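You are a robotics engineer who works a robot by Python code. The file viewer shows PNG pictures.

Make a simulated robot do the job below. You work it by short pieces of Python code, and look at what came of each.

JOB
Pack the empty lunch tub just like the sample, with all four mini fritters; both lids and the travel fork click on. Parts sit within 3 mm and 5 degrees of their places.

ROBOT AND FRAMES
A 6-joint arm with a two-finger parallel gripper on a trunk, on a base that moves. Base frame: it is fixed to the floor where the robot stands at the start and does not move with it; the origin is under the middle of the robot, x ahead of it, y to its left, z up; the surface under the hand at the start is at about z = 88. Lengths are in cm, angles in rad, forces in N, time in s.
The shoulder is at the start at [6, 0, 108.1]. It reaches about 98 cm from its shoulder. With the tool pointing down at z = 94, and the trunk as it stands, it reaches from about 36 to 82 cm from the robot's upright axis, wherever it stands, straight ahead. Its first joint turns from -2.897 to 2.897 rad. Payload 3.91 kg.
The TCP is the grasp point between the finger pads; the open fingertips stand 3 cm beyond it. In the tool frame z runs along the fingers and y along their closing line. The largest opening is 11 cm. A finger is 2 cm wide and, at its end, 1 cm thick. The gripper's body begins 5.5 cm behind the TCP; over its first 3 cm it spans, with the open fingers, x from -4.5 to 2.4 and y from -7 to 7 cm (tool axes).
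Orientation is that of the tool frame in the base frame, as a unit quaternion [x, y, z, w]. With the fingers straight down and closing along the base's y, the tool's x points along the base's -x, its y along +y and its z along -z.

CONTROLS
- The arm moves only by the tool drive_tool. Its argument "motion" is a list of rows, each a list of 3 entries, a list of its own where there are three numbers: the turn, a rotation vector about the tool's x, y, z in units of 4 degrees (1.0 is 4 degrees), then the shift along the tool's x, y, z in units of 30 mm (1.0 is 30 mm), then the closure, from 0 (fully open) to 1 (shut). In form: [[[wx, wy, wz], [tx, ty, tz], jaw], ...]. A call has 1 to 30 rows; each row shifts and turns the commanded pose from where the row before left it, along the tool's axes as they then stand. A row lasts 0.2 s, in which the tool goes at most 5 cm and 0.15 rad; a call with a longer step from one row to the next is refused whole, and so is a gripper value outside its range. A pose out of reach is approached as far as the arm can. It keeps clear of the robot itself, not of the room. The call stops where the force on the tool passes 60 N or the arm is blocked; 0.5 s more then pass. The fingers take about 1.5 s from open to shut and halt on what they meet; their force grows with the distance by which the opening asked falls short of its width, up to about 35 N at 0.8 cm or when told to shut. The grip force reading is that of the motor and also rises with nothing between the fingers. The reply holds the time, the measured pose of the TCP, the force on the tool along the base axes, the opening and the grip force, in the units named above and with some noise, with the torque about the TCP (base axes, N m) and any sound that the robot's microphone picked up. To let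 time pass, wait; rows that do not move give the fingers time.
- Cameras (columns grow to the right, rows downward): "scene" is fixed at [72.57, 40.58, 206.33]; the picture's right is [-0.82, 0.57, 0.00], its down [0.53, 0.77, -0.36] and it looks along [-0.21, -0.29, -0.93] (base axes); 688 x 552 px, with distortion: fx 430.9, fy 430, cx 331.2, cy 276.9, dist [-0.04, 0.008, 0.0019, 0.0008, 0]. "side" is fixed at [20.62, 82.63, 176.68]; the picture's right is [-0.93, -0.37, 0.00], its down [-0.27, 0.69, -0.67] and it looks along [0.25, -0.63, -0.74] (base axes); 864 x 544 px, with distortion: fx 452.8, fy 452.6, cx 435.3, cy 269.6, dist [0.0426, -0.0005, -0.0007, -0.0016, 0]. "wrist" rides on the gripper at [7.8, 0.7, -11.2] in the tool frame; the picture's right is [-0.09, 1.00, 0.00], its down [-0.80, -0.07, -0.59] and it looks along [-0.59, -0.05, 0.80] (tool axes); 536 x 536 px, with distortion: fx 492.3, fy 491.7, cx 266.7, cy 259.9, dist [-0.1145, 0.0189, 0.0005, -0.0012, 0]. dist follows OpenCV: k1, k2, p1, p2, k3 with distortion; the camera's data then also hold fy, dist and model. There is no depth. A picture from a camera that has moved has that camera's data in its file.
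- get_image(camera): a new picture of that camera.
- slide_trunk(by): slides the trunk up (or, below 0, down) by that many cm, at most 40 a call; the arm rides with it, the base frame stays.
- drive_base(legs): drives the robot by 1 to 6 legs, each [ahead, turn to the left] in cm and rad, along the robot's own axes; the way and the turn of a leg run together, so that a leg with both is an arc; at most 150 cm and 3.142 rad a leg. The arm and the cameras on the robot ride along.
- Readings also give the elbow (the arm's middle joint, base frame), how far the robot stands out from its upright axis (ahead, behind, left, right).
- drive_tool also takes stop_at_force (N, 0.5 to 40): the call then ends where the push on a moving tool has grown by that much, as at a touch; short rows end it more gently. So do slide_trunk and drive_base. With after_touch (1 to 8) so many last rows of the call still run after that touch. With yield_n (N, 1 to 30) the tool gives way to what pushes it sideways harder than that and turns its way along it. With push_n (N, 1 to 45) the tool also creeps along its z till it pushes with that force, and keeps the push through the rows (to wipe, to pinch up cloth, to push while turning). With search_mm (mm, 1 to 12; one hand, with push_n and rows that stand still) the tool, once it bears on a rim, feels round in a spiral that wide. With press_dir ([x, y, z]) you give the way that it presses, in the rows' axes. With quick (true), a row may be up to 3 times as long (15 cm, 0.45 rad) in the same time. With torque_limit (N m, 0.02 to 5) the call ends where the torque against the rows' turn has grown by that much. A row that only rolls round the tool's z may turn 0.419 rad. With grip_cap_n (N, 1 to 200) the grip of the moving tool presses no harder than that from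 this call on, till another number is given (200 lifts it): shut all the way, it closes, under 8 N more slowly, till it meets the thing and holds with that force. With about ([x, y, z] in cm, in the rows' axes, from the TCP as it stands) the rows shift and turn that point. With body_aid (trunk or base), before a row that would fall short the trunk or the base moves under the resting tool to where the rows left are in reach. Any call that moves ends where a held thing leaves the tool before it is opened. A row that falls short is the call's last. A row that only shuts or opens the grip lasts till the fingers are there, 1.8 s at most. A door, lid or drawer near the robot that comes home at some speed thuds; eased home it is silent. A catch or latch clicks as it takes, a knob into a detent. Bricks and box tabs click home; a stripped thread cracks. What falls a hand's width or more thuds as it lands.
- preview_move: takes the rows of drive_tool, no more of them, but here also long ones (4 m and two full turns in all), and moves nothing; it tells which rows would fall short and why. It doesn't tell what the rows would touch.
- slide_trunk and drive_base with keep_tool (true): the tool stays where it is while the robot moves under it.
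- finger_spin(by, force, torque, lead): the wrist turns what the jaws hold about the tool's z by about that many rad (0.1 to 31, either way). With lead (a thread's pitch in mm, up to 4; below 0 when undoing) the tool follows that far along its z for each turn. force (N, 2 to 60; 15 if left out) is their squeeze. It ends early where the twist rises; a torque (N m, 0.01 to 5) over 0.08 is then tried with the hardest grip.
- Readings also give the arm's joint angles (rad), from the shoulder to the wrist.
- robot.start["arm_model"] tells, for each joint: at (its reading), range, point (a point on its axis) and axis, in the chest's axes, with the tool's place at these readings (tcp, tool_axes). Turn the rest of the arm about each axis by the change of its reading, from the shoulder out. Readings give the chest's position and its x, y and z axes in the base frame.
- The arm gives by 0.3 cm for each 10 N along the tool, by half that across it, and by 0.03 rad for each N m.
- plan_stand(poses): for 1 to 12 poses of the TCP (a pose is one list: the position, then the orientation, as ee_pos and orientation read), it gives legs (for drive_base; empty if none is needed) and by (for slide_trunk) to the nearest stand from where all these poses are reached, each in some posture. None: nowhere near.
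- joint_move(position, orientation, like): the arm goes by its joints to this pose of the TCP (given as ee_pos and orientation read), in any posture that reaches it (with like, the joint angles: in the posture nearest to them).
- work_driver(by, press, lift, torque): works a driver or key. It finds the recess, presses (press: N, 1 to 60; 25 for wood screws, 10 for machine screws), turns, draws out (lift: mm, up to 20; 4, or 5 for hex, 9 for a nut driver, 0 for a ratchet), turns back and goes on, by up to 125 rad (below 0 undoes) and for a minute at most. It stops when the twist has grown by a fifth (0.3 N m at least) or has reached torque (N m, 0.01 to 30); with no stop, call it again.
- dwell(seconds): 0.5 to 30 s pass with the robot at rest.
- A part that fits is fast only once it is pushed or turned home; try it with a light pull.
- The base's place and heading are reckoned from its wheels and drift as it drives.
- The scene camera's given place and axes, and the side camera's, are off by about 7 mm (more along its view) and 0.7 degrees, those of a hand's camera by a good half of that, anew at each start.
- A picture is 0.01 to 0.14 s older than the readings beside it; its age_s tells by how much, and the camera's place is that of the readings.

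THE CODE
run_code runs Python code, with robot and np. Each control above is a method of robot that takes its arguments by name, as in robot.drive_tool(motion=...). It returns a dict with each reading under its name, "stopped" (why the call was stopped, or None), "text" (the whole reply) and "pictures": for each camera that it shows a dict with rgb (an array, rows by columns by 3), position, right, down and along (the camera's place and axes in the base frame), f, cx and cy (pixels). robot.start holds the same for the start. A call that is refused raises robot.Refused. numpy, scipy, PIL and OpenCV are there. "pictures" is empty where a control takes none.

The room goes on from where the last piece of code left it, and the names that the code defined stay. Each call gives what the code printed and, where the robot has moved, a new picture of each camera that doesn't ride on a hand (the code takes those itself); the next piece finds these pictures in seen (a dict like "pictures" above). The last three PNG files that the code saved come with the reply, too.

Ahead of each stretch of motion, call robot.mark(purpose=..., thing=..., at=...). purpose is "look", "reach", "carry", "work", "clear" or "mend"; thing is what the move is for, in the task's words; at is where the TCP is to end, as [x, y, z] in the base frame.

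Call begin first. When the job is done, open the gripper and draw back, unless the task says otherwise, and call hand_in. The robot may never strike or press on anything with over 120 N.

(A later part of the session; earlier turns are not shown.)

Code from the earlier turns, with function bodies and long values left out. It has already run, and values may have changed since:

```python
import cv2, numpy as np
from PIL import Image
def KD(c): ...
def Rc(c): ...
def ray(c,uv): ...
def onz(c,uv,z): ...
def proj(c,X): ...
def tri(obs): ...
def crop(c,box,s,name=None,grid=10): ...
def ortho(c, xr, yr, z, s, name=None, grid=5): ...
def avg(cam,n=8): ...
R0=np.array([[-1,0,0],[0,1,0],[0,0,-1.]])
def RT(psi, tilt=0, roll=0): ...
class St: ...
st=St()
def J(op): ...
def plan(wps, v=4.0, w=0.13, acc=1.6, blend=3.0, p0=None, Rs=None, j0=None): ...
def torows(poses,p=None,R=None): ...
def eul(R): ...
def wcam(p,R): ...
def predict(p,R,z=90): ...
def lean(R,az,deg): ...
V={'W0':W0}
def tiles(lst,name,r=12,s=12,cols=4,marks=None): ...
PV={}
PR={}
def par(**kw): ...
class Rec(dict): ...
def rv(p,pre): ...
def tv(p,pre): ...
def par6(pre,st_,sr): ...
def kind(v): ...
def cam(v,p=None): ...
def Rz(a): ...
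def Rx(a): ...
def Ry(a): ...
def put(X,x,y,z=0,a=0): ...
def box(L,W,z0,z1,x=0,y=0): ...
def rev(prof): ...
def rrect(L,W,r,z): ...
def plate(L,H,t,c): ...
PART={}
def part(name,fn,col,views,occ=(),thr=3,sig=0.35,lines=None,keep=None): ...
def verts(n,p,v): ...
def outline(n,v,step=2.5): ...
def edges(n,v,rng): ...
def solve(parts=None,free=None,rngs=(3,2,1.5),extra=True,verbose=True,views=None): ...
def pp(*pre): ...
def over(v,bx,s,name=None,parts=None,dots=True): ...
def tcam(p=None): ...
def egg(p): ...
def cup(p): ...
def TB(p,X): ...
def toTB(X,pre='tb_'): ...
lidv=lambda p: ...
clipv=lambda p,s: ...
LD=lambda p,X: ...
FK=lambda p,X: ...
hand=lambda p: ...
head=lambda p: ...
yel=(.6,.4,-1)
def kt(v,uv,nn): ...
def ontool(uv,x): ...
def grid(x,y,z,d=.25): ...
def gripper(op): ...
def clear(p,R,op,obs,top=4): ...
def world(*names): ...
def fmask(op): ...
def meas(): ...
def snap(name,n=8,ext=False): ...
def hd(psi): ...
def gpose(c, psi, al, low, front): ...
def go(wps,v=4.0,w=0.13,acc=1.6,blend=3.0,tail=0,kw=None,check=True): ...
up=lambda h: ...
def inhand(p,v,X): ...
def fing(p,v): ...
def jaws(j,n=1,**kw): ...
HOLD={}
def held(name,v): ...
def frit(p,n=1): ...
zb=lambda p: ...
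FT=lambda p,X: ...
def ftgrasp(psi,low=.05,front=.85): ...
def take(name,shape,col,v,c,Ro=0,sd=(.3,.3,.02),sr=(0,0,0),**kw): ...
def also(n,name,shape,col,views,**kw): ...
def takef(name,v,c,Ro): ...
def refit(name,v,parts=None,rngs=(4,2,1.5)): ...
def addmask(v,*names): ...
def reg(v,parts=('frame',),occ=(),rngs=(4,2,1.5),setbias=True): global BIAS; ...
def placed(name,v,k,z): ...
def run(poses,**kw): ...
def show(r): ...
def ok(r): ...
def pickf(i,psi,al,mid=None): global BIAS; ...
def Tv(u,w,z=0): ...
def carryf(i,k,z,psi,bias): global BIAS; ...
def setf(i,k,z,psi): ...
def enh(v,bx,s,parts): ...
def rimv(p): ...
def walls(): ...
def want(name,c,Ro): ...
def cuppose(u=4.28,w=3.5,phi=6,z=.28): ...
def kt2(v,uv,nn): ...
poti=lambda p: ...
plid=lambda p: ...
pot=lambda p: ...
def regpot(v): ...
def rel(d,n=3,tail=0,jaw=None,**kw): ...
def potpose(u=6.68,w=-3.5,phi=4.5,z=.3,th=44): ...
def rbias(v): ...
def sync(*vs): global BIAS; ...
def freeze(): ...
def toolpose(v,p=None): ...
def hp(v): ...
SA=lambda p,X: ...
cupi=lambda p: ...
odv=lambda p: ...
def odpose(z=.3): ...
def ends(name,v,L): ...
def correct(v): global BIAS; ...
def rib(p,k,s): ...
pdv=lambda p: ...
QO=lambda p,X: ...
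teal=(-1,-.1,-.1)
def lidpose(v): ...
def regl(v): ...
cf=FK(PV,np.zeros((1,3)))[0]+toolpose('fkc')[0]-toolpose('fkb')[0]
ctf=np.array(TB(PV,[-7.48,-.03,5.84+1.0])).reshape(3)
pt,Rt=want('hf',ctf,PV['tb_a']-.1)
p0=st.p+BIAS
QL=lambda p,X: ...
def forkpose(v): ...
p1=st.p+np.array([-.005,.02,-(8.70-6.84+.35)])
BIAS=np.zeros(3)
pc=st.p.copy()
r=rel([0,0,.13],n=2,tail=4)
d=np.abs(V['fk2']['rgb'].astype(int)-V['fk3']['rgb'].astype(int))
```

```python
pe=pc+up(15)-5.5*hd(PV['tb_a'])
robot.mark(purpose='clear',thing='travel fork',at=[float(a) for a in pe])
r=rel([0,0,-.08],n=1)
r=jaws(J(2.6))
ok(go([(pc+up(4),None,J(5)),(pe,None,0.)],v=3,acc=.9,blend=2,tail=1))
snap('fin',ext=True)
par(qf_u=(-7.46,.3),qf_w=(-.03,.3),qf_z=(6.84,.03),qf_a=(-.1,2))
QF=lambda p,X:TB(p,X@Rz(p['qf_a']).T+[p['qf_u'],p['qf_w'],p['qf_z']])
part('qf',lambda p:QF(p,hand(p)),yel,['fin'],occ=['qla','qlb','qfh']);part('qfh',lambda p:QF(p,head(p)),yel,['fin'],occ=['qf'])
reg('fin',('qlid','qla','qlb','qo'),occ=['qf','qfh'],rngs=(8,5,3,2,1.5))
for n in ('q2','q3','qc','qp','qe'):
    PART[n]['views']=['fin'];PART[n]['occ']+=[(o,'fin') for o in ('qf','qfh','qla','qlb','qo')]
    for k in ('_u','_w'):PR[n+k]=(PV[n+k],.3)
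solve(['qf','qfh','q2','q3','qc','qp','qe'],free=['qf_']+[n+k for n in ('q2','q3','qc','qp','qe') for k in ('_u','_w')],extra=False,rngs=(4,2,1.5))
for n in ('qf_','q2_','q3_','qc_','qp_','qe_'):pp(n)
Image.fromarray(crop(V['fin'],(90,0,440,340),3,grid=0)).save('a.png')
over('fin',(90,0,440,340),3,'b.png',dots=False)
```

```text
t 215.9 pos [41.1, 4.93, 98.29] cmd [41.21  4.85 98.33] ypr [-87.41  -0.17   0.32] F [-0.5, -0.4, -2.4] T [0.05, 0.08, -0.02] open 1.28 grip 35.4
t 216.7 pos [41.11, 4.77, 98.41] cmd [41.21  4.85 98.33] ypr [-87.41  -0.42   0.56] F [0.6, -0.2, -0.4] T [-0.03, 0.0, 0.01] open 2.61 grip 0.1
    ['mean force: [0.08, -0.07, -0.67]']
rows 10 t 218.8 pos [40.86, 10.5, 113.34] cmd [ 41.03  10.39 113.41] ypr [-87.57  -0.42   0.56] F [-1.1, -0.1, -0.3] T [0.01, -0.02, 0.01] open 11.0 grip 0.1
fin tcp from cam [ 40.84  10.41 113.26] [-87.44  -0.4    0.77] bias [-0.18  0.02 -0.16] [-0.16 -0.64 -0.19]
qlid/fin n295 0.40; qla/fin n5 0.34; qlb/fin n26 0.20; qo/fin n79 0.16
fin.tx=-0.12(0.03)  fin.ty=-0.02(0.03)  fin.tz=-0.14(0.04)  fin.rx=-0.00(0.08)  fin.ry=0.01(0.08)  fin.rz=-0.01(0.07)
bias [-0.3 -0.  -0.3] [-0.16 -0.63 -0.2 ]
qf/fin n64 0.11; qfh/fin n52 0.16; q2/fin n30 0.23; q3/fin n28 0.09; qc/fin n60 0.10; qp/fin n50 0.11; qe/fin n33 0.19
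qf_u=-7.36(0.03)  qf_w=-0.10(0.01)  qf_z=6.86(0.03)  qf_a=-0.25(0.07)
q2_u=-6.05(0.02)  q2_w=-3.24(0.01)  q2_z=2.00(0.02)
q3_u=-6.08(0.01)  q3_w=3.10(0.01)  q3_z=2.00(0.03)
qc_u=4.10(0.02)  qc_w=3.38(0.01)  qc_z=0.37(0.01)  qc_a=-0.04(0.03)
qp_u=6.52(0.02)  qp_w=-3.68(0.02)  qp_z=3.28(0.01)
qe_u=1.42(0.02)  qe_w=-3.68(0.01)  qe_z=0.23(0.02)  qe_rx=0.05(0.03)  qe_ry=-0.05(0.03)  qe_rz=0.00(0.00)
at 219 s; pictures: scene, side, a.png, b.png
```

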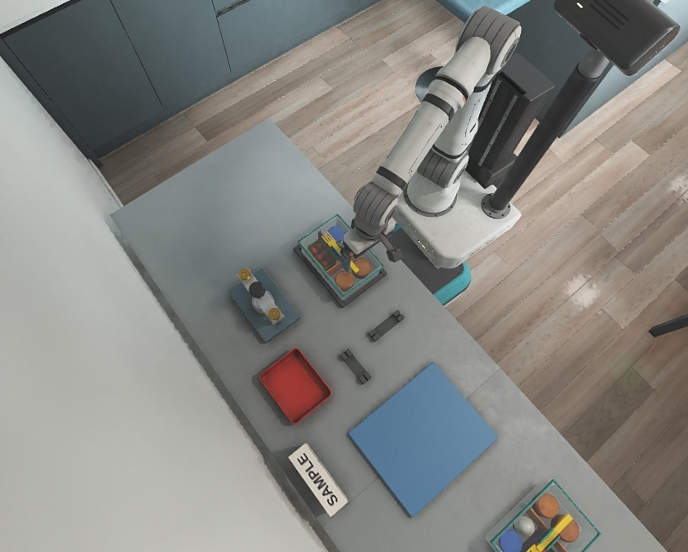

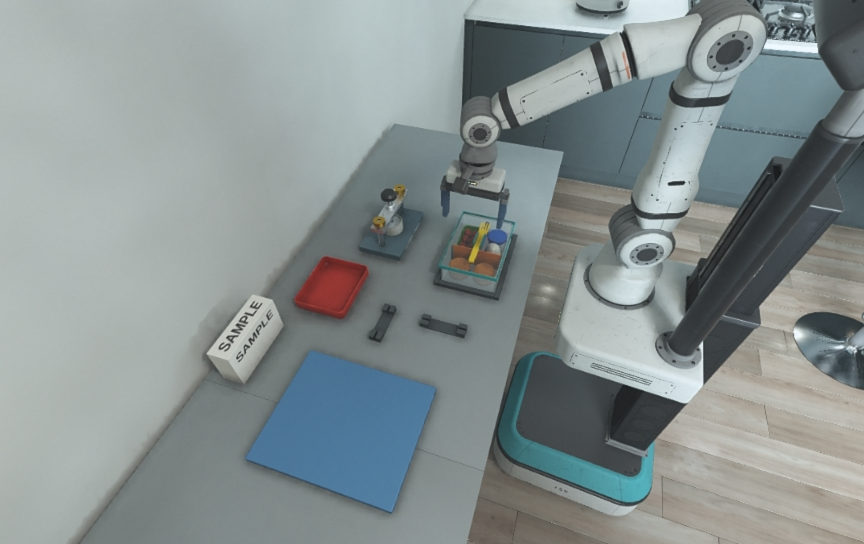

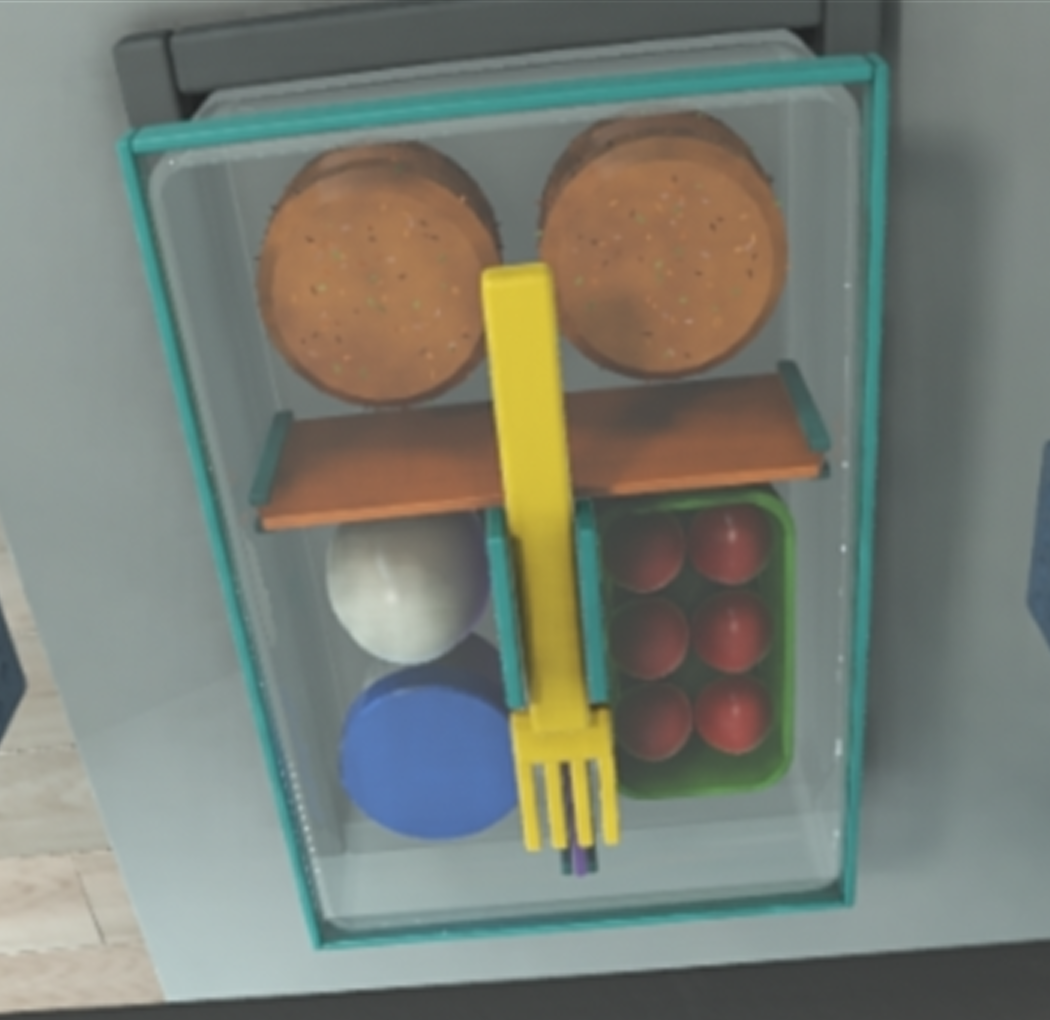

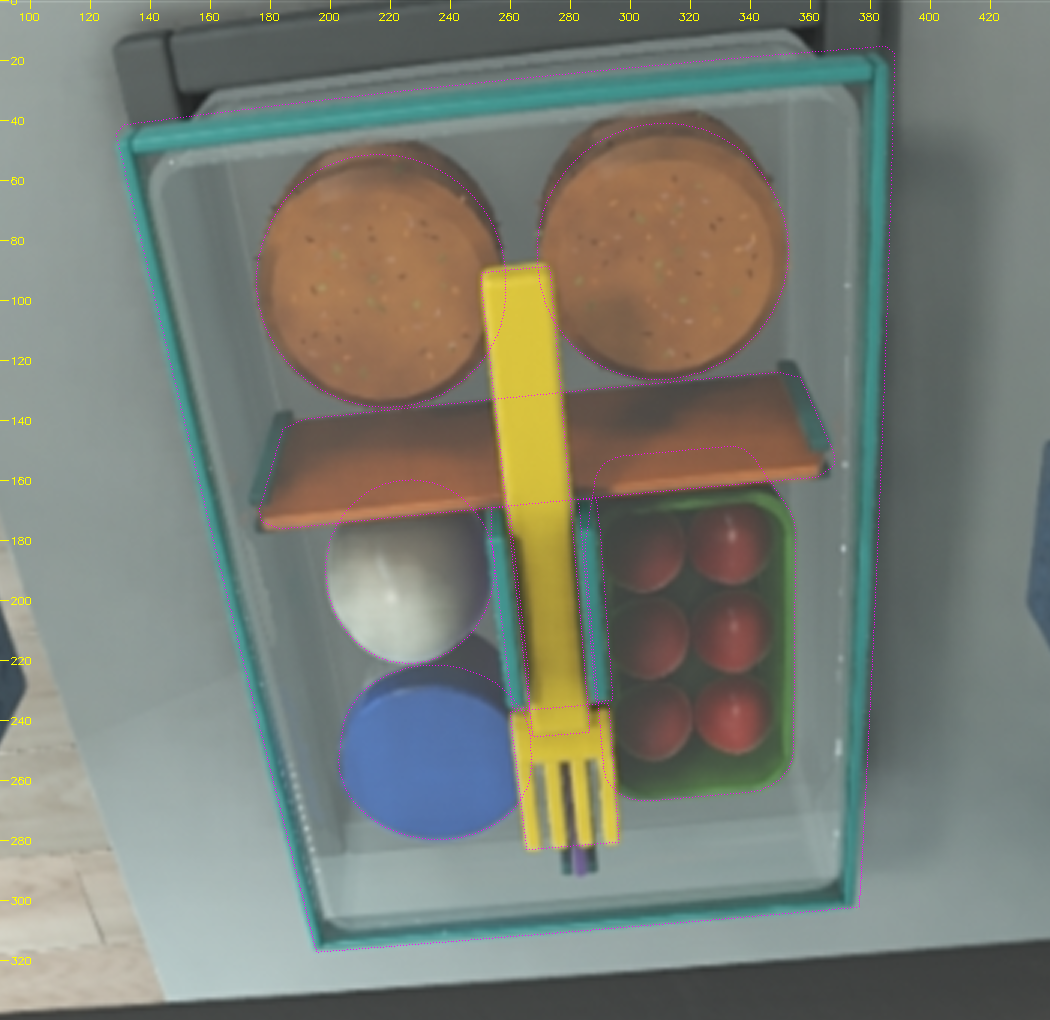

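```python
for n in ('qlid','qla','qlb'):PART[n]['col']=(-1,.5,.5);PART[n]['views']=['fin']
for k in 'xyz':PV['fin.t'+k]=0
solve(['qlid','qla','qlb'],free=['fin.'],extra=False,rngs=(6,4,2,1.5))
solve(['qlid','qla','qlb'],free=['fin.','ld_L','ld_W','ld_h'],extra=False,rngs=(2,1.5));pp('fin.');pp('ld_')
solve(['qf','qfh','q2','q3','qc','qp','qe'],free=['qf_']+[n+k for n in ('q2','q3','qc','qp','qe') for k in ('_u','_w')],extra=False,rngs=(4,2,1.5))
S_={'qf':(-7.55,0),'q2':(-6.17,-3.21),'q3':(-6.17,3.21),'qc':(4.28,3.57),'qp':(6.71,-3.53),'qe':(1.44,-3.5)}
for n,s in S_.items():
    q=np.array([PV[n+'_u'],PV[n+'_w']]);print(n,np.round(q,2),'off mm',round(10*np.linalg.norm(q-s),1))
pp('qf_')
over('fin',(90,0,440,340),3,'a.png',dots=False)
Image.fromarray(np.vstack([V['S']['rgb'],V['fin_s']['rgb']])).save('b.png')
```

```text
qlid/fin n412 0.12; qla/fin n27 0.09; qlb/fin n26 0.09
qlid/fin n411 0.09; qla/fin n27 0.10; qlb/fin n26 0.06
fin.tx=-0.02(0.03)  fin.ty=0.09(0.04)  fin.tz=0.00(0.07)  fin.rx=0.04(0.09)  fin.ry=0.04(0.08)  fin.rz=0.07(0.06)
ld_x=67.92(0.08)  ld_y=-32.26(0.06)  ld_a=1.67(0.11)  ld_L=21.50(0.05)  ld_W=14.82(0.03)  ld_h=0.75(0.07)  ld_t=0.30(0.00)
qf/fin n55 0.13; qfh/fin n51 0.17; q2/fin n28 0.20; q3/fin n32 0.12; qc/fin n61 0.07; qp/fin n51 0.09; qe/fin n33 0.18
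qf [-7.34 -0.01] off mm 2.1
q2 [-6.11 -3.17] off mm 0.8
q3 [-6.15  3.22] off mm 0.2
qc [4.07 3.52] off mm 2.2
qp [ 6.5  -3.59] off mm 2.2
qe [ 1.39 -3.59] off mm 1.1
qf_u=-7.34(0.03)  qf_w=-0.01(0.01)  qf_z=6.85(0.03)  qf_a=-0.17(0.07)
at 219 s; pictures: a.png, b.png
```

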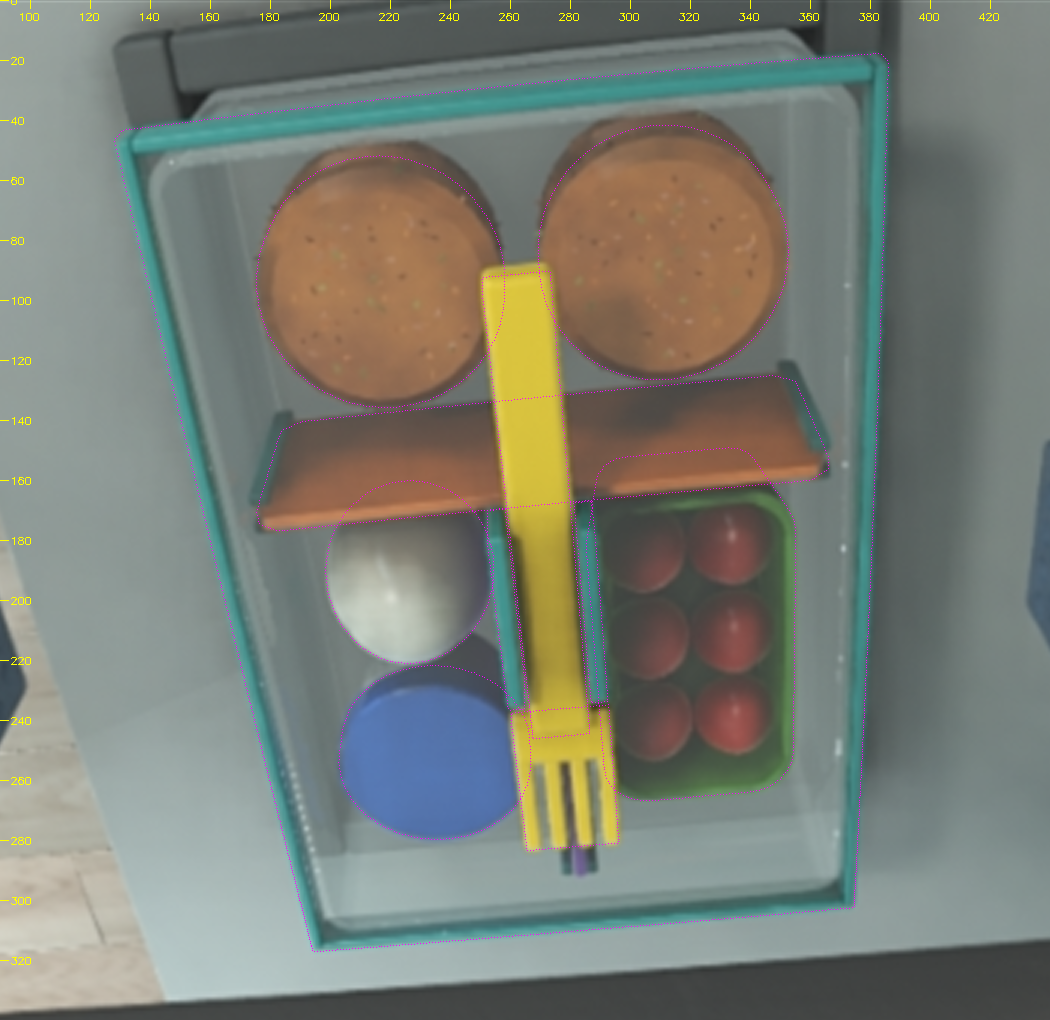

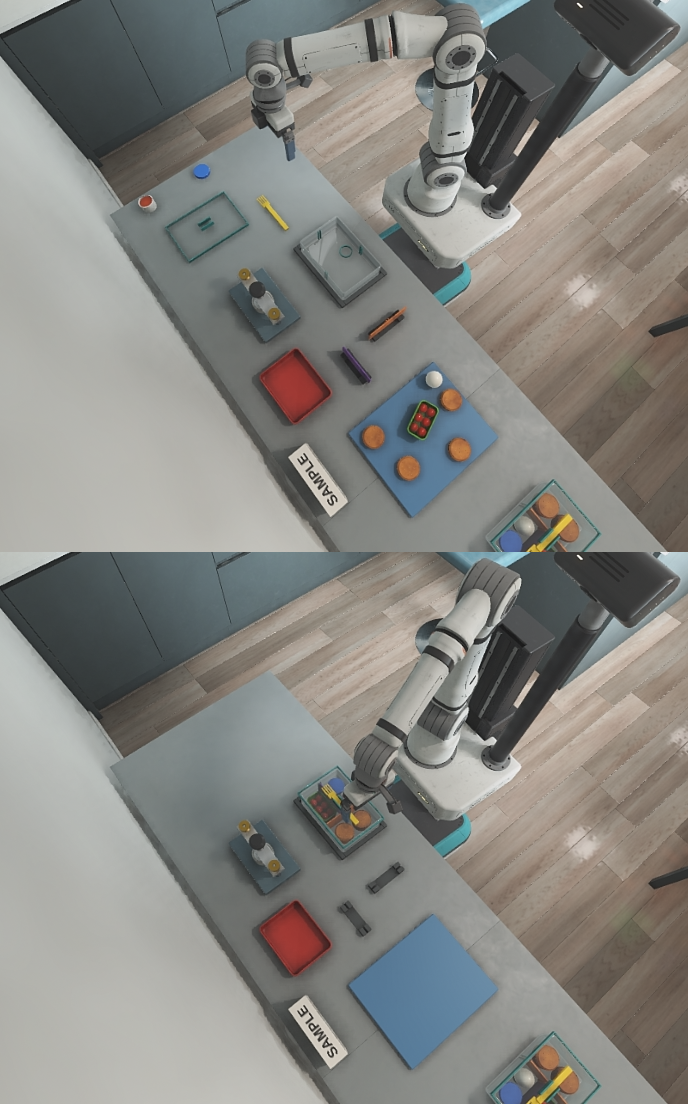

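Request:
hand_in()

```text
Handed in.
```

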